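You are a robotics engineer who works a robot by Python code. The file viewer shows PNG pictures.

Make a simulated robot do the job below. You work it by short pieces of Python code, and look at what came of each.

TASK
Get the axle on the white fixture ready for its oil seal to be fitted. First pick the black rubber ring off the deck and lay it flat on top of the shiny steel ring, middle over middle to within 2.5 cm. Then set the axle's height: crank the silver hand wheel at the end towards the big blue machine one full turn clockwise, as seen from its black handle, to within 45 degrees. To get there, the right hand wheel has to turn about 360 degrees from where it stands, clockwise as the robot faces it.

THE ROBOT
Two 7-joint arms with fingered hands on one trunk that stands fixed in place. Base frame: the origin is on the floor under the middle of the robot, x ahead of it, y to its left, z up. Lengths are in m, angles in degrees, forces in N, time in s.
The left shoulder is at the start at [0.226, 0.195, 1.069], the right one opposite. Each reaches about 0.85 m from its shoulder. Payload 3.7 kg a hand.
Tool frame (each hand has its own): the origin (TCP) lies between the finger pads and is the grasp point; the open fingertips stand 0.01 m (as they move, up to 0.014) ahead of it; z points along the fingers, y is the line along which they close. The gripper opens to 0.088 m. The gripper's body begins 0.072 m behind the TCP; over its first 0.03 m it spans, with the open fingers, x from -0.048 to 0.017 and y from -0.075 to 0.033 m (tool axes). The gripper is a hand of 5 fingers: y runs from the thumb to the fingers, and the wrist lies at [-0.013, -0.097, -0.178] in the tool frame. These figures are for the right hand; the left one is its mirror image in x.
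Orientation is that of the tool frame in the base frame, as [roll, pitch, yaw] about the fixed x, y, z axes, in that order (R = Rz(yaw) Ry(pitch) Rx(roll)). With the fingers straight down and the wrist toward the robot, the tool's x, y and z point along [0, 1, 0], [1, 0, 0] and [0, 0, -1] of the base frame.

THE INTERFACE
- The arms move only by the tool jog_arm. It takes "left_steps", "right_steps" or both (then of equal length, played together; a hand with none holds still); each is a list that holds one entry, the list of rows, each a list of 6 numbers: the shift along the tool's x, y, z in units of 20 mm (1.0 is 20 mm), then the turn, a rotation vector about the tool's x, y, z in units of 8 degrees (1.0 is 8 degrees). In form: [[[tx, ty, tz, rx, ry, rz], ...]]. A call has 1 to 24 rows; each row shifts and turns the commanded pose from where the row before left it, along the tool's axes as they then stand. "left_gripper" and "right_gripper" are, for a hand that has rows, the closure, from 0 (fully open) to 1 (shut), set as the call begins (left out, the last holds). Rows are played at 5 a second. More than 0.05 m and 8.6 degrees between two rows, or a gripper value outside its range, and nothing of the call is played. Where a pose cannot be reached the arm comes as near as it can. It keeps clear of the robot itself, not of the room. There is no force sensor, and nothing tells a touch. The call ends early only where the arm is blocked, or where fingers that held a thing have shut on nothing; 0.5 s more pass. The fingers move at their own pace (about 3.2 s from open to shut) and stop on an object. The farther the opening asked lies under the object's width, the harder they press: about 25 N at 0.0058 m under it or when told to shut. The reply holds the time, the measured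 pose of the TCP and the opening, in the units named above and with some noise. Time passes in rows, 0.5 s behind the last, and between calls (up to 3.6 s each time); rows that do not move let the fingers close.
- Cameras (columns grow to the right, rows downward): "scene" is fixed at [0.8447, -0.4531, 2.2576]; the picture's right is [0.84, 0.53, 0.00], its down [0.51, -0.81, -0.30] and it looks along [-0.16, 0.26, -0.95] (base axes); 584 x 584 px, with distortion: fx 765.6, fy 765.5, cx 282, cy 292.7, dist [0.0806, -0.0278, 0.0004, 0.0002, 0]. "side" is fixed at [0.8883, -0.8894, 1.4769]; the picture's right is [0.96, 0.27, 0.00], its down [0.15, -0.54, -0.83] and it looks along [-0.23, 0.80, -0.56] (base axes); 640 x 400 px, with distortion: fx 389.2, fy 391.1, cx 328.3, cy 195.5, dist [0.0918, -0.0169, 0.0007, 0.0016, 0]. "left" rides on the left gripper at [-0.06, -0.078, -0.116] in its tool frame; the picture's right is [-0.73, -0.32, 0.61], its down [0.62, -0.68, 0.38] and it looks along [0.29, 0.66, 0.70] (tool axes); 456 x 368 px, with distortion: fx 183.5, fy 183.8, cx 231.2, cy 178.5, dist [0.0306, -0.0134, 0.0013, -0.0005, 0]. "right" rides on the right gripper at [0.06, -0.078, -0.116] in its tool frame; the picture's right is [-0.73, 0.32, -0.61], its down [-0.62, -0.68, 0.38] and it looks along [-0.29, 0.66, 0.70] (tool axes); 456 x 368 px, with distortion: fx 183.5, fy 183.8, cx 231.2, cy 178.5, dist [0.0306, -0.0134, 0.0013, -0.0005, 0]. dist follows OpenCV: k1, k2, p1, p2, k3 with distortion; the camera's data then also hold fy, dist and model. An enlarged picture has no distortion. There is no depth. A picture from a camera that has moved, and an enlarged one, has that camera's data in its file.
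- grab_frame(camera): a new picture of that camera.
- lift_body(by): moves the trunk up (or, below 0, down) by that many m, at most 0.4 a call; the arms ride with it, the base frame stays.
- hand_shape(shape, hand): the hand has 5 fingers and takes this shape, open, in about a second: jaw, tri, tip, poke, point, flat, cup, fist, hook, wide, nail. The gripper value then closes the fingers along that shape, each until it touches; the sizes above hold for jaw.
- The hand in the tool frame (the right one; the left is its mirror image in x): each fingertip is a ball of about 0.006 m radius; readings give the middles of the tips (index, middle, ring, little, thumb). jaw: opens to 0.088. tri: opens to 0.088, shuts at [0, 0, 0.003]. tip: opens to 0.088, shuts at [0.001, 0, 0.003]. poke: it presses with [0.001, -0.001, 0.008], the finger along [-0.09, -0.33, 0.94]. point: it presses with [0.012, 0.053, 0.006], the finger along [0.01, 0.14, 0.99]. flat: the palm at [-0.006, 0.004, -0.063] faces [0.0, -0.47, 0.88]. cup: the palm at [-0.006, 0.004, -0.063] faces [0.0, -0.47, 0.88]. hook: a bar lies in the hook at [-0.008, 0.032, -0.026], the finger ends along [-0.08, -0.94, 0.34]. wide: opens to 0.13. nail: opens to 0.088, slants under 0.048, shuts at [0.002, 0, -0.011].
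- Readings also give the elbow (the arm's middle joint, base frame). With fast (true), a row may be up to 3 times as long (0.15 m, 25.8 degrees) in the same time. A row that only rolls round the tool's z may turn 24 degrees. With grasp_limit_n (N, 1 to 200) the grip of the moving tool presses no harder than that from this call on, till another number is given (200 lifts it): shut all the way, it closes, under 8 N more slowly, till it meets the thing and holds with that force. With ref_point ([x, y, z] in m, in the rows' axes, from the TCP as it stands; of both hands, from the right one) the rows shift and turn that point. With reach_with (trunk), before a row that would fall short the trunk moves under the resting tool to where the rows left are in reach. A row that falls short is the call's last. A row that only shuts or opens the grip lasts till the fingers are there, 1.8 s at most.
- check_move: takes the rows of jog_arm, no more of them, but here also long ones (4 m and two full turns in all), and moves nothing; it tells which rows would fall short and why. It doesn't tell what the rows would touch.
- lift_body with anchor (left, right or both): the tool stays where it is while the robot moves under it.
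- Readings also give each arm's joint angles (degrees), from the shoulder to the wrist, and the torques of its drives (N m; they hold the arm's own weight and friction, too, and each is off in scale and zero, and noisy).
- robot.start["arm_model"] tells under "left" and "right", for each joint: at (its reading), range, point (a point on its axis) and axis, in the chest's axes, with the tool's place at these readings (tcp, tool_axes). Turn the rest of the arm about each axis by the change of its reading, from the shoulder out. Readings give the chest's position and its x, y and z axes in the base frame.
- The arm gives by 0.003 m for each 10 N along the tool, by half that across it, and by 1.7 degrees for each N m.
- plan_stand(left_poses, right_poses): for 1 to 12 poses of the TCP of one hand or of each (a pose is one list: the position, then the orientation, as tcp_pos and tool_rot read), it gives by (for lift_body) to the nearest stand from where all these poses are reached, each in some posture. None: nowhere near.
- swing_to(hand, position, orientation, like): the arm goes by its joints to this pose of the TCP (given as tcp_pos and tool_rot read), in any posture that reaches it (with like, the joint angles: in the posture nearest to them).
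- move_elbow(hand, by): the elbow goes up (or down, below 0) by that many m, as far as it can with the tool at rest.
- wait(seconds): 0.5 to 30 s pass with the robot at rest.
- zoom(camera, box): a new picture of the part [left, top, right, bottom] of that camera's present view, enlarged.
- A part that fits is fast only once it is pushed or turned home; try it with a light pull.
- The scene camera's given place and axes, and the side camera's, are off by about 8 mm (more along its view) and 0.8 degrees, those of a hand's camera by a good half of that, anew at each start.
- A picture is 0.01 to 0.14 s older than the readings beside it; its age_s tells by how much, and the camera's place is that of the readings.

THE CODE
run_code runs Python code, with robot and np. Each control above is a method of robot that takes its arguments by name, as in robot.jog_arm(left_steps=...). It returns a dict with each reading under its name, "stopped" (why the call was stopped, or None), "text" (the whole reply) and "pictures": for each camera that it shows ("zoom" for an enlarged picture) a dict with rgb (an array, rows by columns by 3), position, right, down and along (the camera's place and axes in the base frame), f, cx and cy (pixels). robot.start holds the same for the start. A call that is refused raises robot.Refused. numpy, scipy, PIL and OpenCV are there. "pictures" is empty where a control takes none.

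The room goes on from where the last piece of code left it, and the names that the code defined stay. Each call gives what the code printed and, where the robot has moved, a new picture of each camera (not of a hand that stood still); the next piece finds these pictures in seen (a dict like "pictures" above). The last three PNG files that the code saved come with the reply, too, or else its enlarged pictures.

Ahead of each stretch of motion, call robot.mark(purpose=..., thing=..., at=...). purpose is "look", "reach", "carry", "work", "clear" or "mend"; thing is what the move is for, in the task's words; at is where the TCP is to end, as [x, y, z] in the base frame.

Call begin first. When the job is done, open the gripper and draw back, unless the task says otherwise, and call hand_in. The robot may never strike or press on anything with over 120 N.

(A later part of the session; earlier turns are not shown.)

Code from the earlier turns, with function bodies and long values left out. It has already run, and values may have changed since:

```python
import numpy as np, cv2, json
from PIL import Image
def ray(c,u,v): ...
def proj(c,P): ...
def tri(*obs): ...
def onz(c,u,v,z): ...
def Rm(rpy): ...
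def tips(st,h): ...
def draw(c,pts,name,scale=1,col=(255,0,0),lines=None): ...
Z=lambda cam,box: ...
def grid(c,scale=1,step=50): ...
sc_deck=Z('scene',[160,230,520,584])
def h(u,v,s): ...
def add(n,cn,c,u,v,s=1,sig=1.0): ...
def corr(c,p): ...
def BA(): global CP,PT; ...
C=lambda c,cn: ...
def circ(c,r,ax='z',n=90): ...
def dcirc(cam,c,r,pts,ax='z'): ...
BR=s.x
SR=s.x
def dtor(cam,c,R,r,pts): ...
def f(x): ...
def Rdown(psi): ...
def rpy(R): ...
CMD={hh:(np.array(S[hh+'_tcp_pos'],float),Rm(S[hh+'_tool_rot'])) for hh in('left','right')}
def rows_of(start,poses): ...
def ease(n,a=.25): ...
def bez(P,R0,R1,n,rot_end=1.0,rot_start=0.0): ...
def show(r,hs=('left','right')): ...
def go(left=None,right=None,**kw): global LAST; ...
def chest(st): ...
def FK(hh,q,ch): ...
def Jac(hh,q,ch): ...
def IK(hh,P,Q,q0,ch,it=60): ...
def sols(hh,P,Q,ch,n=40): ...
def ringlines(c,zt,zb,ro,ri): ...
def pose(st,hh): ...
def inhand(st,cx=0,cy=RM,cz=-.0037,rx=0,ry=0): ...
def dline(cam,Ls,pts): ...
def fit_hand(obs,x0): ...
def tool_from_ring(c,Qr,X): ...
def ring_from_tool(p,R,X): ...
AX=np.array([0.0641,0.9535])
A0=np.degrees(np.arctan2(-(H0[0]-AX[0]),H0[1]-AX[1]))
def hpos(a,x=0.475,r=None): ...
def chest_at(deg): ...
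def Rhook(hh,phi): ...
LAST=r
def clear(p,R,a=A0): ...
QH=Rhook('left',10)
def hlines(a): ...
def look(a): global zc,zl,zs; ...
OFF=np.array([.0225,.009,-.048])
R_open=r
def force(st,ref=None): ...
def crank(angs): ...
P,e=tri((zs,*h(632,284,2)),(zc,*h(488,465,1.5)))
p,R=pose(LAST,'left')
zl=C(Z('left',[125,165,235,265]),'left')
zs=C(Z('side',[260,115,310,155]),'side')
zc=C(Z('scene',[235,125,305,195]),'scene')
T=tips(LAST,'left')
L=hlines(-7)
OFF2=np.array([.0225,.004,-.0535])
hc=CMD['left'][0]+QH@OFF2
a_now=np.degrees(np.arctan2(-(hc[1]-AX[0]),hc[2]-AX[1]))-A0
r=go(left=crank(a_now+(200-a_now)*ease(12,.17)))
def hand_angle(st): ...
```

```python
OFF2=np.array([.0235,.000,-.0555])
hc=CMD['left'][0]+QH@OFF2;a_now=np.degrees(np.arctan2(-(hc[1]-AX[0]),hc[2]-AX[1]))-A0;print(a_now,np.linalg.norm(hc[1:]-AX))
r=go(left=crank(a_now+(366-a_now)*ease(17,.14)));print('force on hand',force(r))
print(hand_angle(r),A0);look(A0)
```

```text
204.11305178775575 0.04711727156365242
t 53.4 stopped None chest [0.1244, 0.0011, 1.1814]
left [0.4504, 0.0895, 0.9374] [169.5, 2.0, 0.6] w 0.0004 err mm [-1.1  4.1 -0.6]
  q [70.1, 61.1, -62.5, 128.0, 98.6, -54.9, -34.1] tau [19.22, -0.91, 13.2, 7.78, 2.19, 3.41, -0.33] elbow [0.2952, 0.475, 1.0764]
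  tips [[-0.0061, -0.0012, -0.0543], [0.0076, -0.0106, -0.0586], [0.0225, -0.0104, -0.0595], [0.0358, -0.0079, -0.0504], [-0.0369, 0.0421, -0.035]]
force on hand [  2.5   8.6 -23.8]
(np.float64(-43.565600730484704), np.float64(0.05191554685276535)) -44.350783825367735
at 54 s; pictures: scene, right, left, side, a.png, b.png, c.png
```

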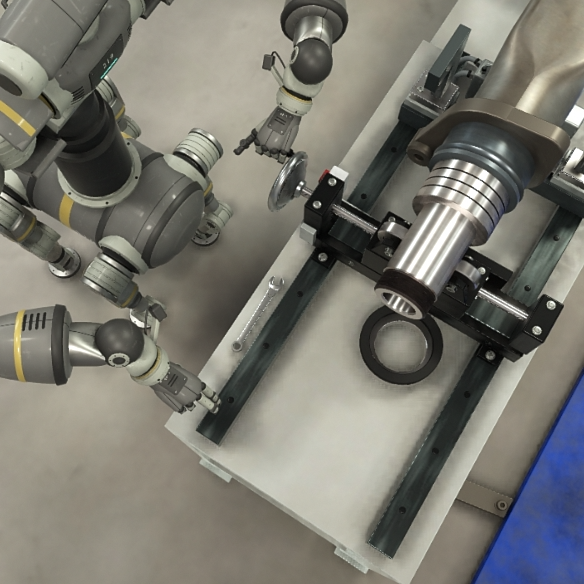

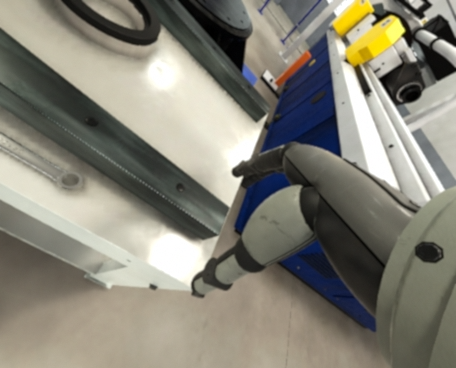

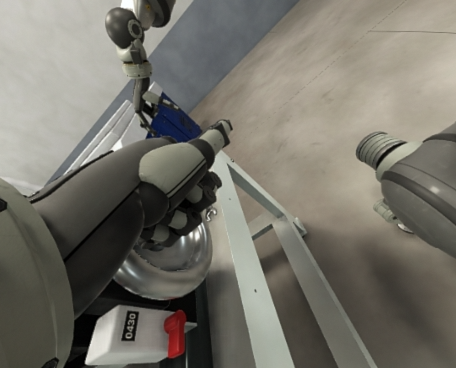

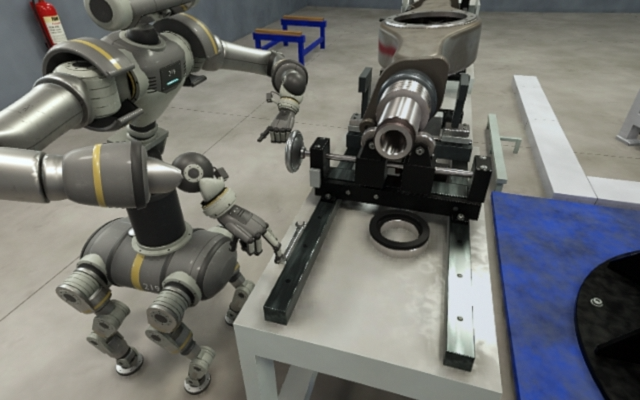

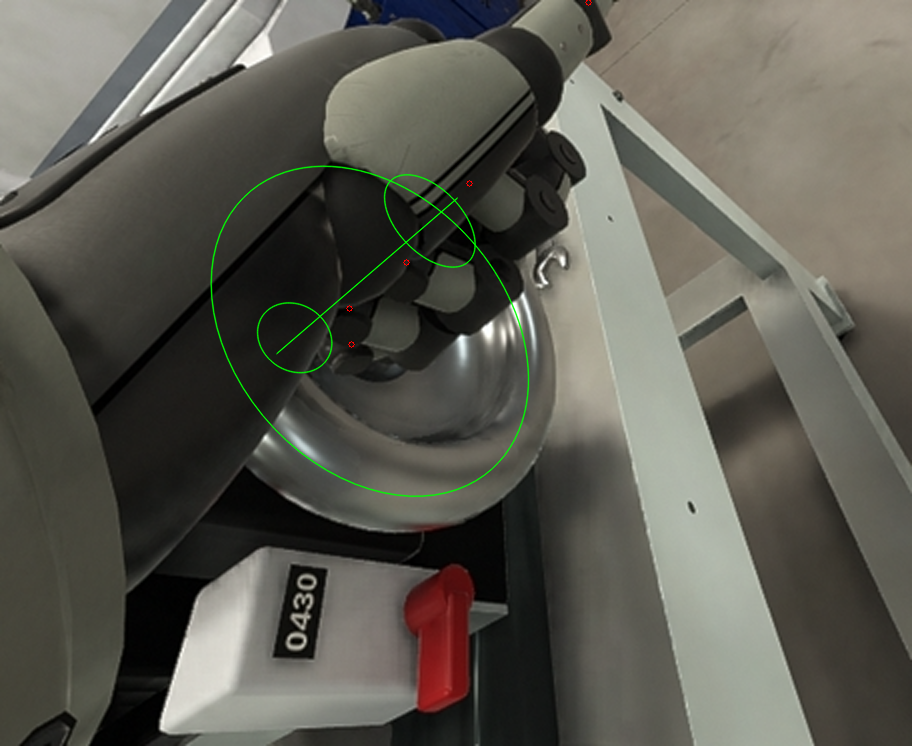

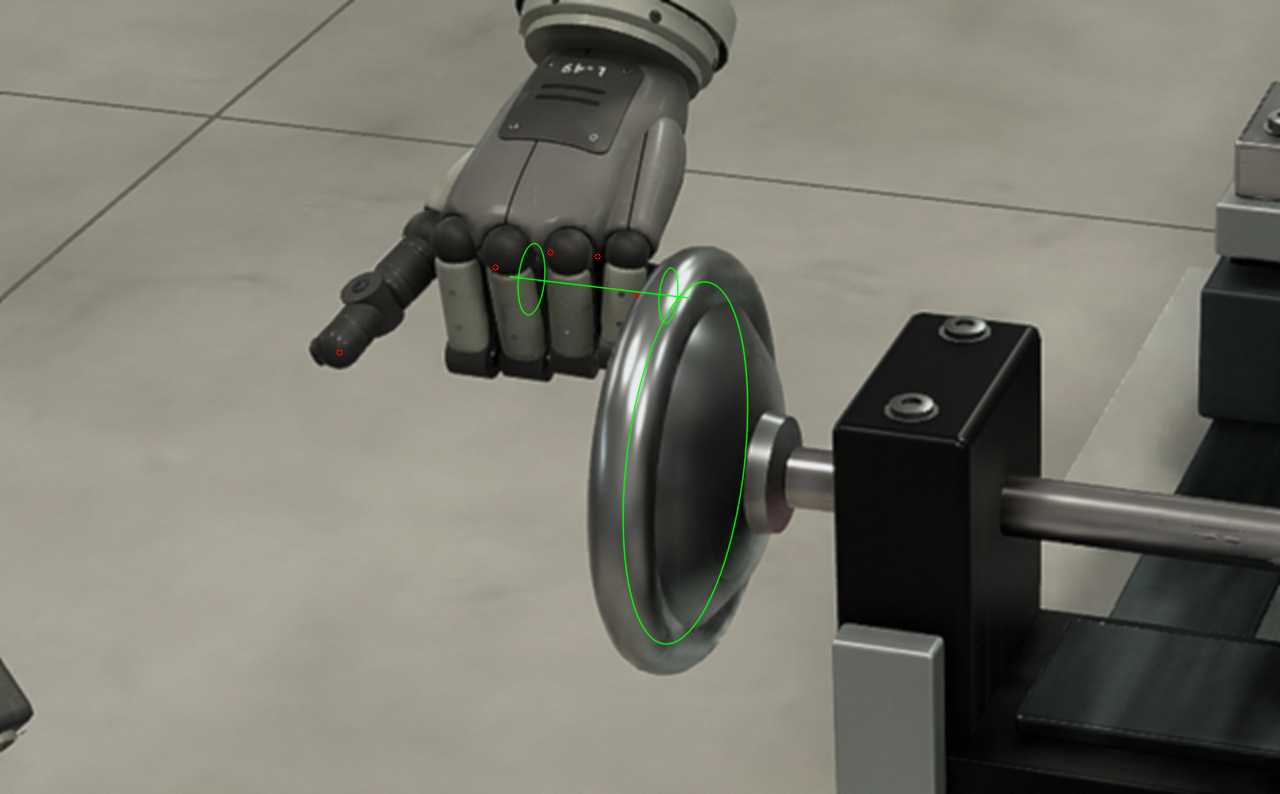

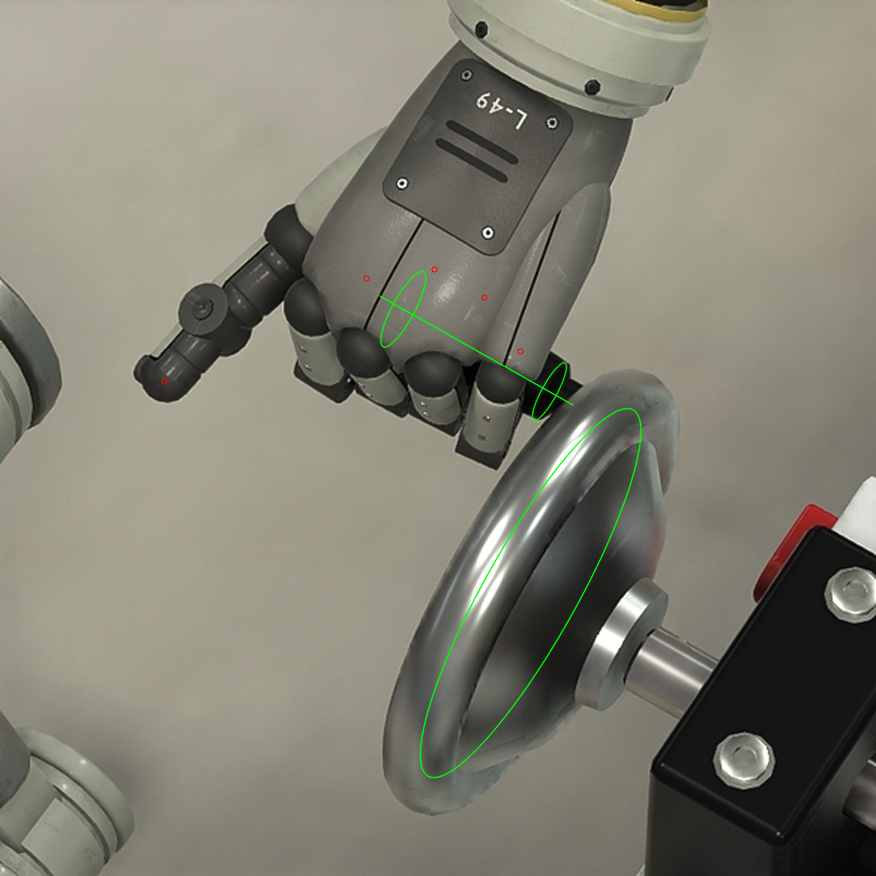

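```python
LH=np.array([.385,.13,1.03])
robot.mark(purpose='clear',thing='silver hand wheel',at=LH.tolist())
r=go(left=[CMD['left']],left_gripper=0.0);print('force on hand',force(r))
look(A0)
```

```text
t 55.2 stopped None chest [0.1225, -0.0002, 1.1828]
left [0.4492, 0.0843, 0.9392] [169.9, 0.2, 0.0] w 0.0399 err mm [-2.3 -1.1  1.2]
  q [70.4, 60.5, -62.6, 128.6, 96.8, -54.8, -33.7] tau [11.91, 3.99, 6.22, 2.64, 0.28, 0.33, 0.07] elbow [0.2955, 0.4709, 1.0732]
  tips [[-0.0063, 0.0271, -0.0142], [0.0076, 0.0305, -0.0083], [0.0242, 0.0261, -0.0128], [0.0384, 0.0187, -0.0263], [-0.0407, 0.0416, -0.0344]]
force on hand [ 0.9 -0.6 -0.7]
at 56 s; pictures: scene, left, side, a.png, b.png, c.png
```

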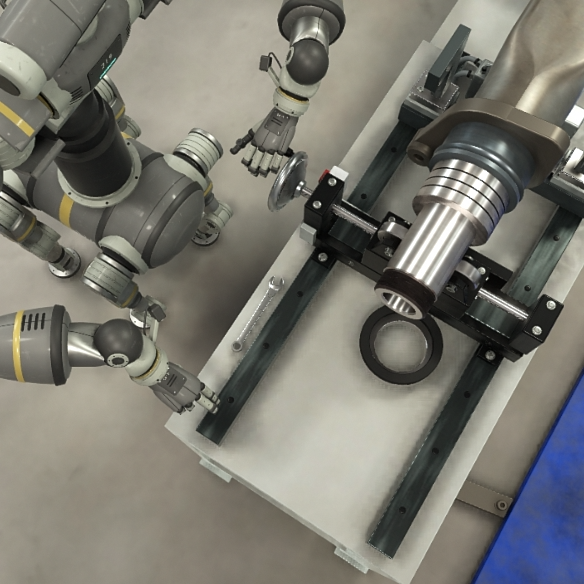

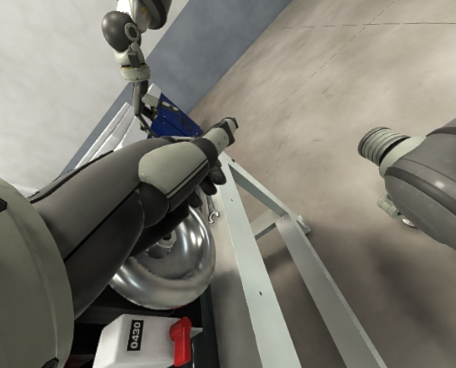

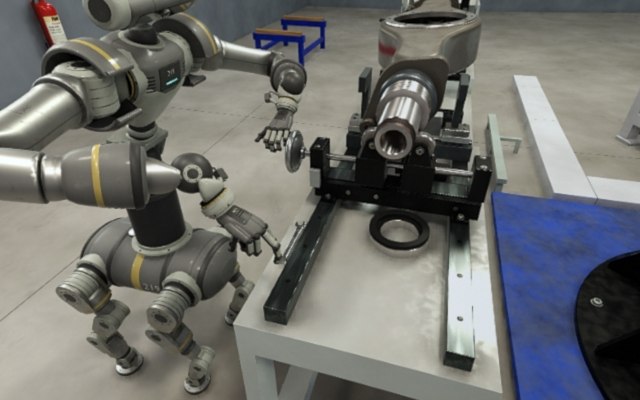

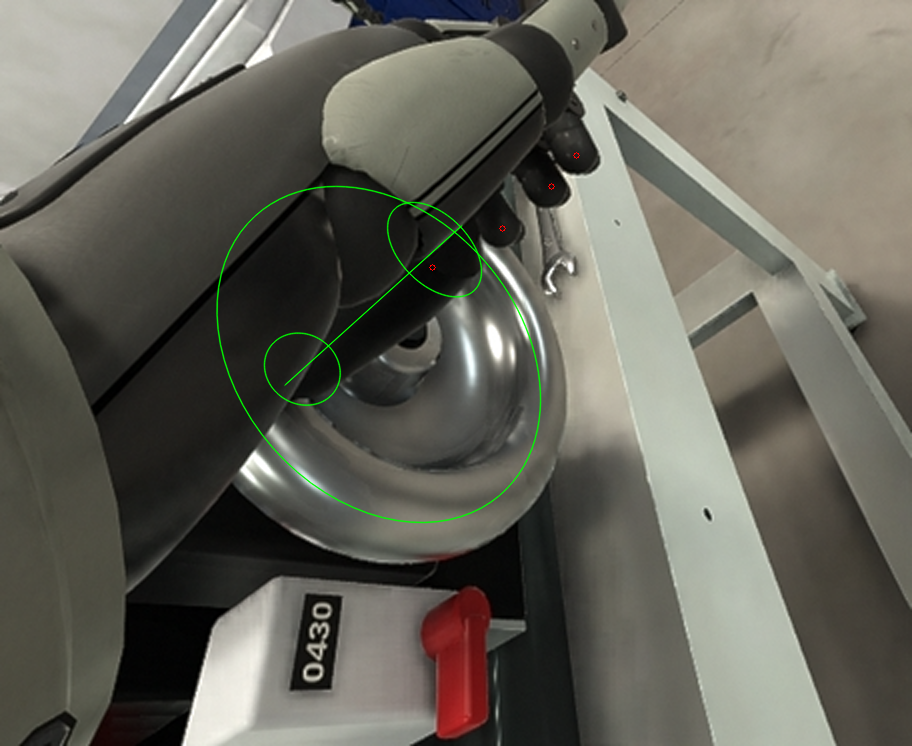

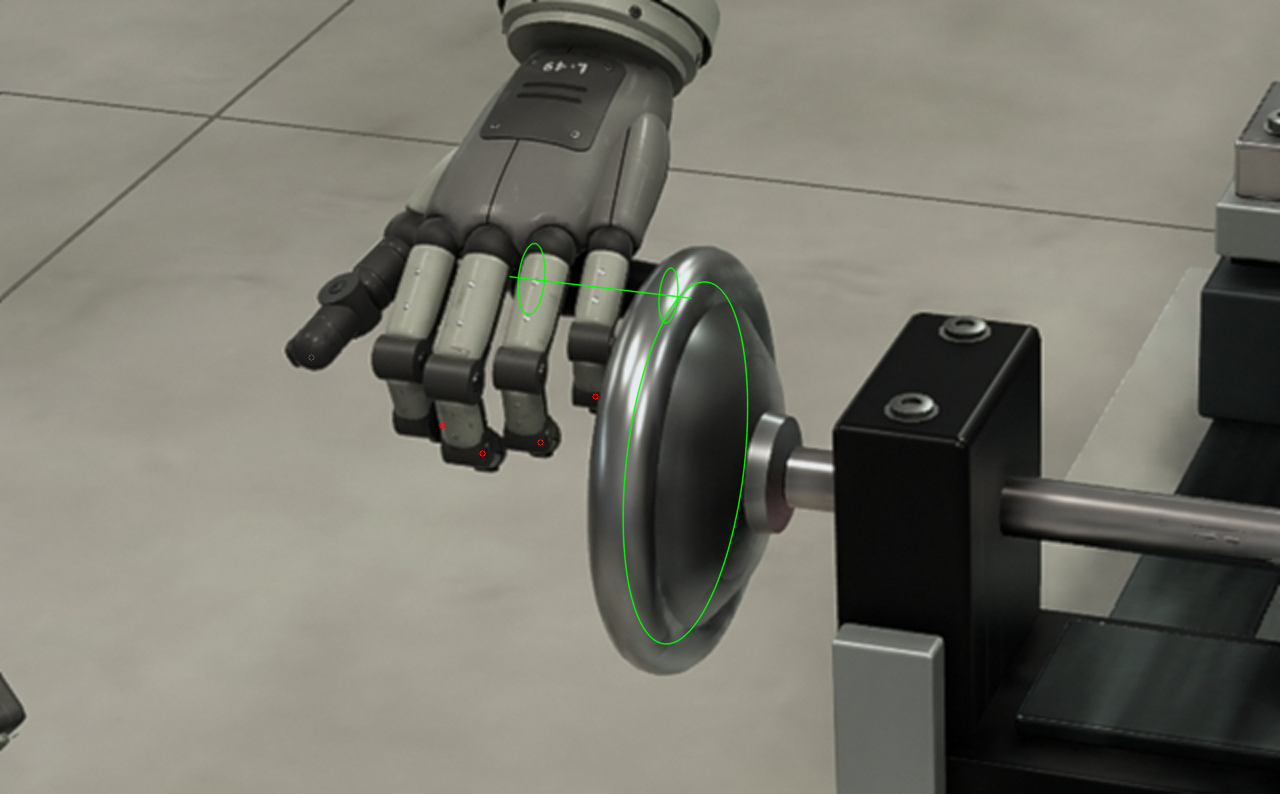

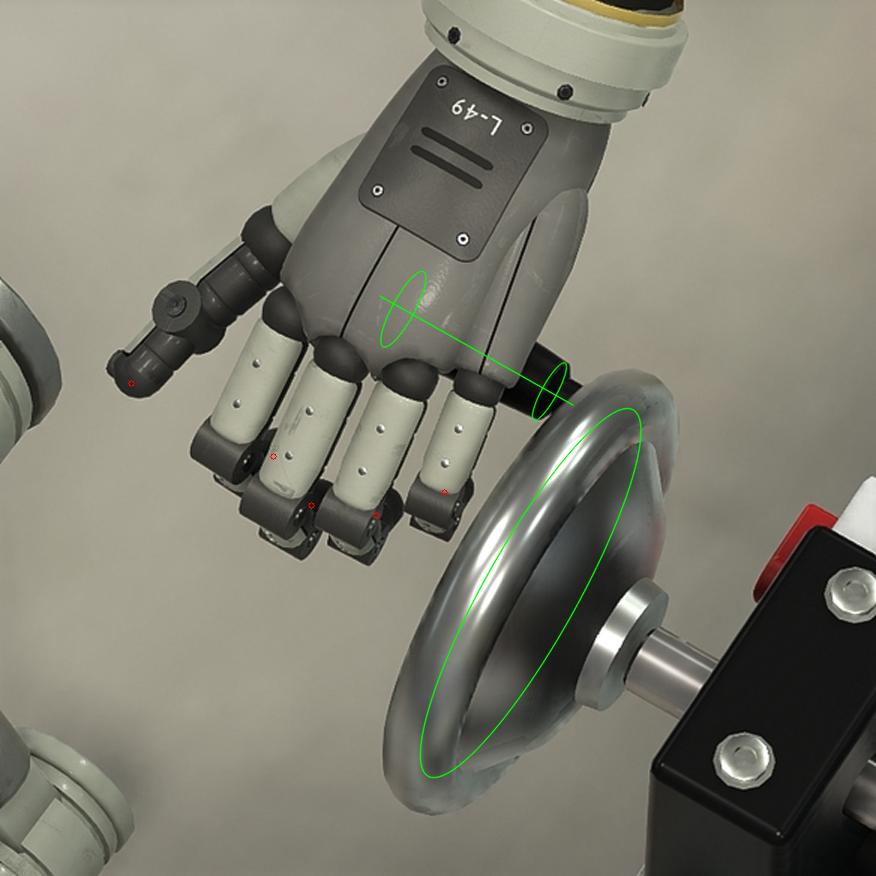

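```python
LH=np.array([.43,.22,1.09]);pc,Rc=CMD['left']
robot.mark(purpose='clear',thing='silver hand wheel',at=LH.tolist())
path=bez([pc,pc+[-.005,-.015,.07],pc+[-.015,0,.15],LH],Rc,Rc,11)
cl=[clear(p,R) for p,R in path];print(cl)
c=robot.check_move(left_steps=[rows_of(CMD['left'],path)]);print(c['text'])
if 'short' not in c['text'] and min(min(x) for x in cl)>0.004:
    r=go(left=path)
    a=C(Z('scene',[245,115,365,235]),'scene');b=C(Z('scene',[340,285,460,405]),'scene')
    L2=[circ([SR[0],SR[1],.840],BR[4]),circ([SR[0],SR[1],.840],BR[5]),circ([SR[0],SR[1],SR[2]],SR[5])]
    Image.fromarray(np.hstack([draw(a,None,None,lines=hlines(A0)),draw(b,None,None,lines=L2)])).save('a.png')
    a=C(Z('side',[262,108,352,198]),'side');b=C(Z('side',[350,185,450,285]),'side')
    Image.fromarray(np.hstack([draw(a,None,None,lines=hlines(A0)),draw(b,None,None)])).save('b.png')
    Image.fromarray(np.hstack([sc_deck['rgb'],Z('scene',[160,230,520,584])['rgb']])).save('c.png')
```

```text
[(np.float64(0.0118), np.float64(0.0069)), (np.float64(0.0167), np.float64(0.0081)), (np.float64(0.0251), np.float64(0.0124)), (np.float64(0.0422), np.float64(0.0305)), (np.float64(0.0564), np.float64(0.0549)), (np.float64(0.0703), np.float64(0.0758)), (np.float64(0.0843), np.float64(0.0948)), (np.float64(0.0992), np.float64(0.1127)), (np.float64(0.114), np.float64(0.1278)), (np.float64(0.1226), np.float64(0.137)), (np.float64(0.1256), np.float64(0.1401))]
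every row is in reach
left fingertips at the last pose, as now bent (base frame): [[0.422, 0.195, 1.109], [0.437, 0.191, 1.103], [0.453, 0.197, 1.107], [0.468, 0.207, 1.119], [0.388, 0.186, 1.132]]
t 59.1 stopped None chest [0.1227, -0.0004, 1.1825]
left [0.4284, 0.2184, 1.0912] [170.0, 0.1, 0.0] w 0.0399 err mm [-1.6 -1.6  1.2]
  q [78.4, 83.6, -44.4, 126.2, 131.9, -72.5, -48.5] tau [7.91, 5.62, 5.97, 0.12, 0.38, 0.36, 0.02] elbow [0.2044, 0.5217, 1.1667]
  tips [[-0.0065, 0.0274, -0.0141], [0.0076, 0.0305, -0.0083], [0.0242, 0.0261, -0.0128], [0.0384, 0.0187, -0.0263], [-0.0407, 0.0416, -0.0344]]
at 60 s; pictures: scene, left, side, a.png, b.png, c.png
```

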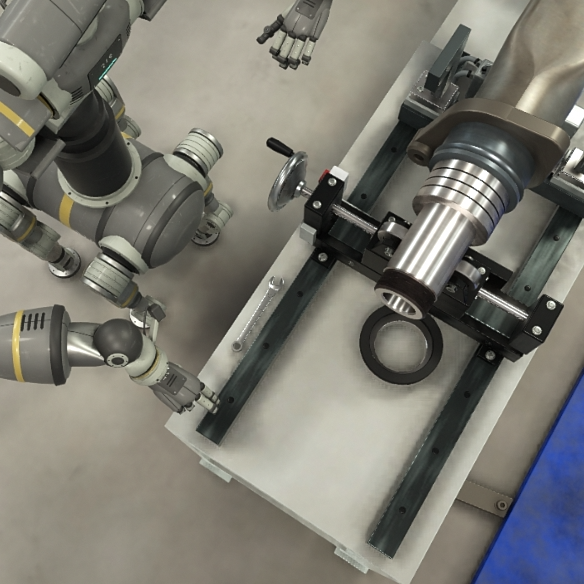

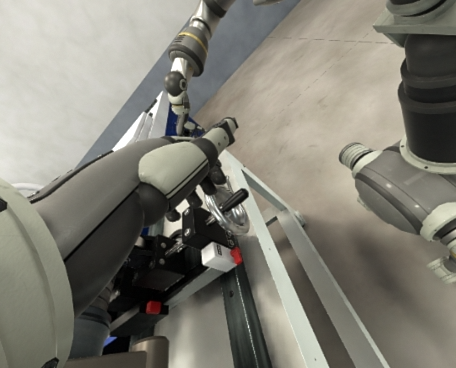

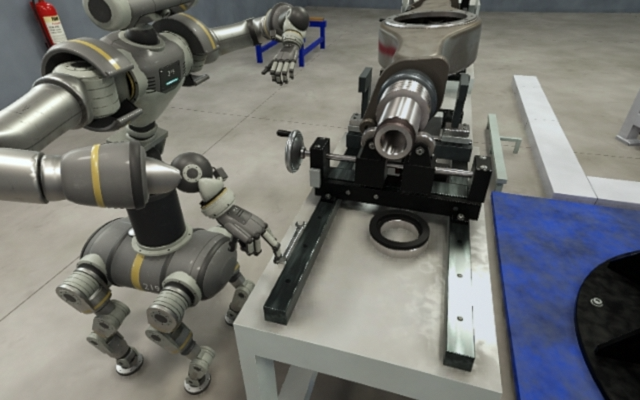

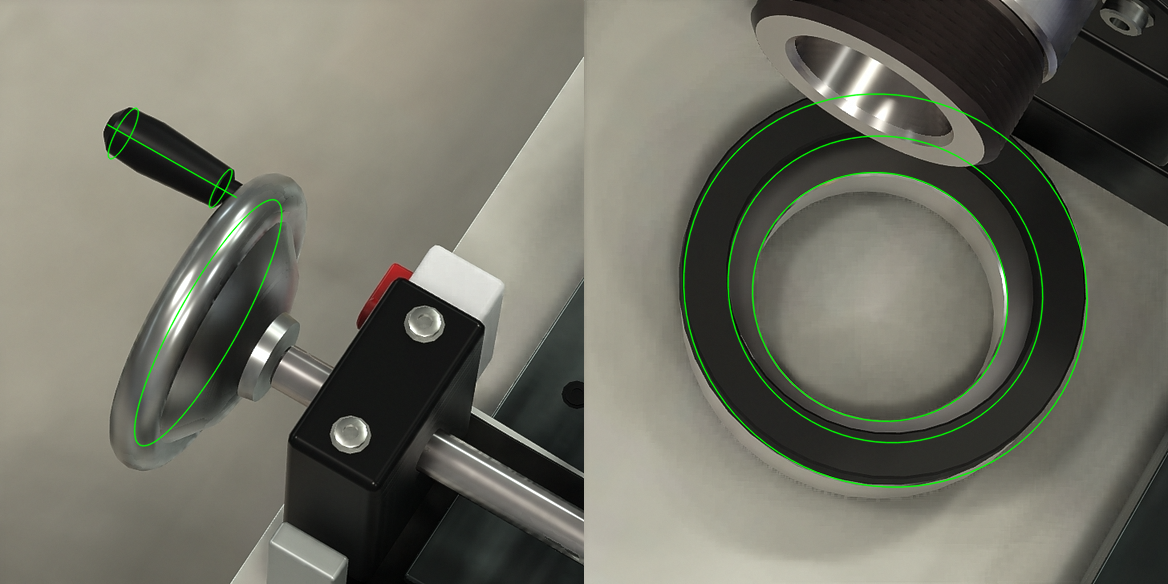

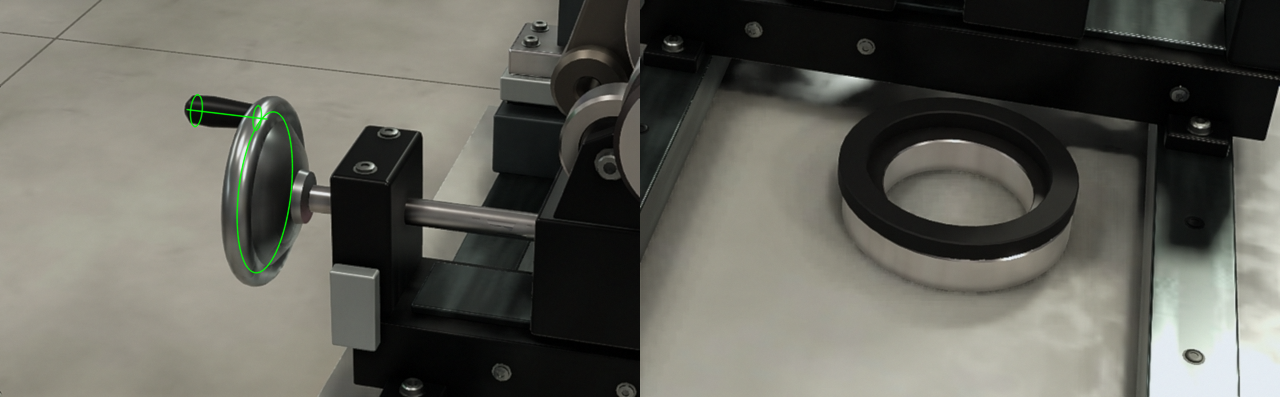

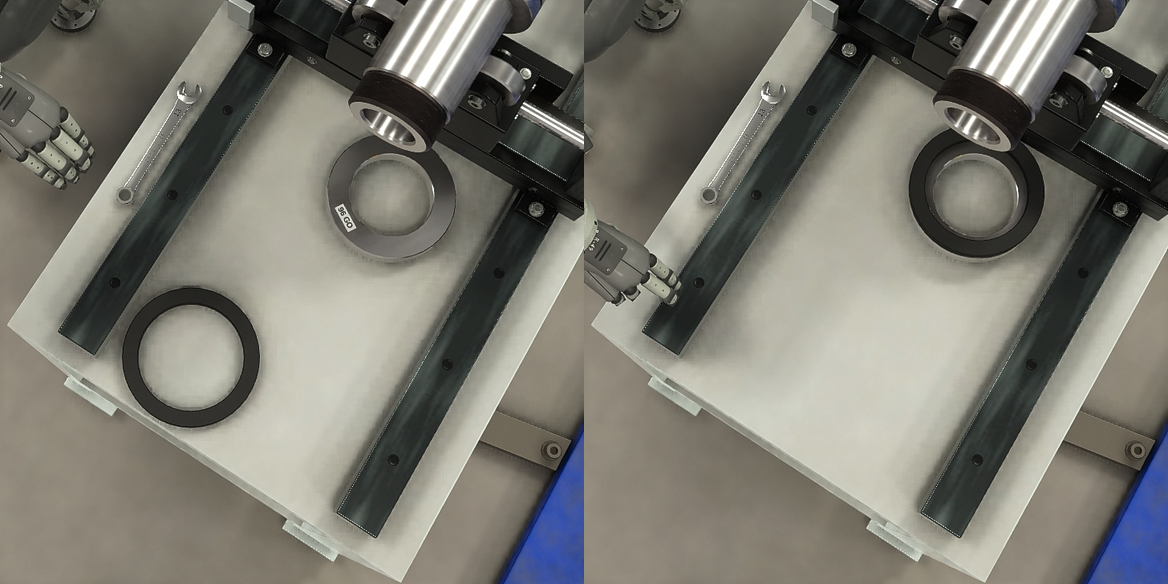

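Request:
hand_in()

```text
Handed in.
```

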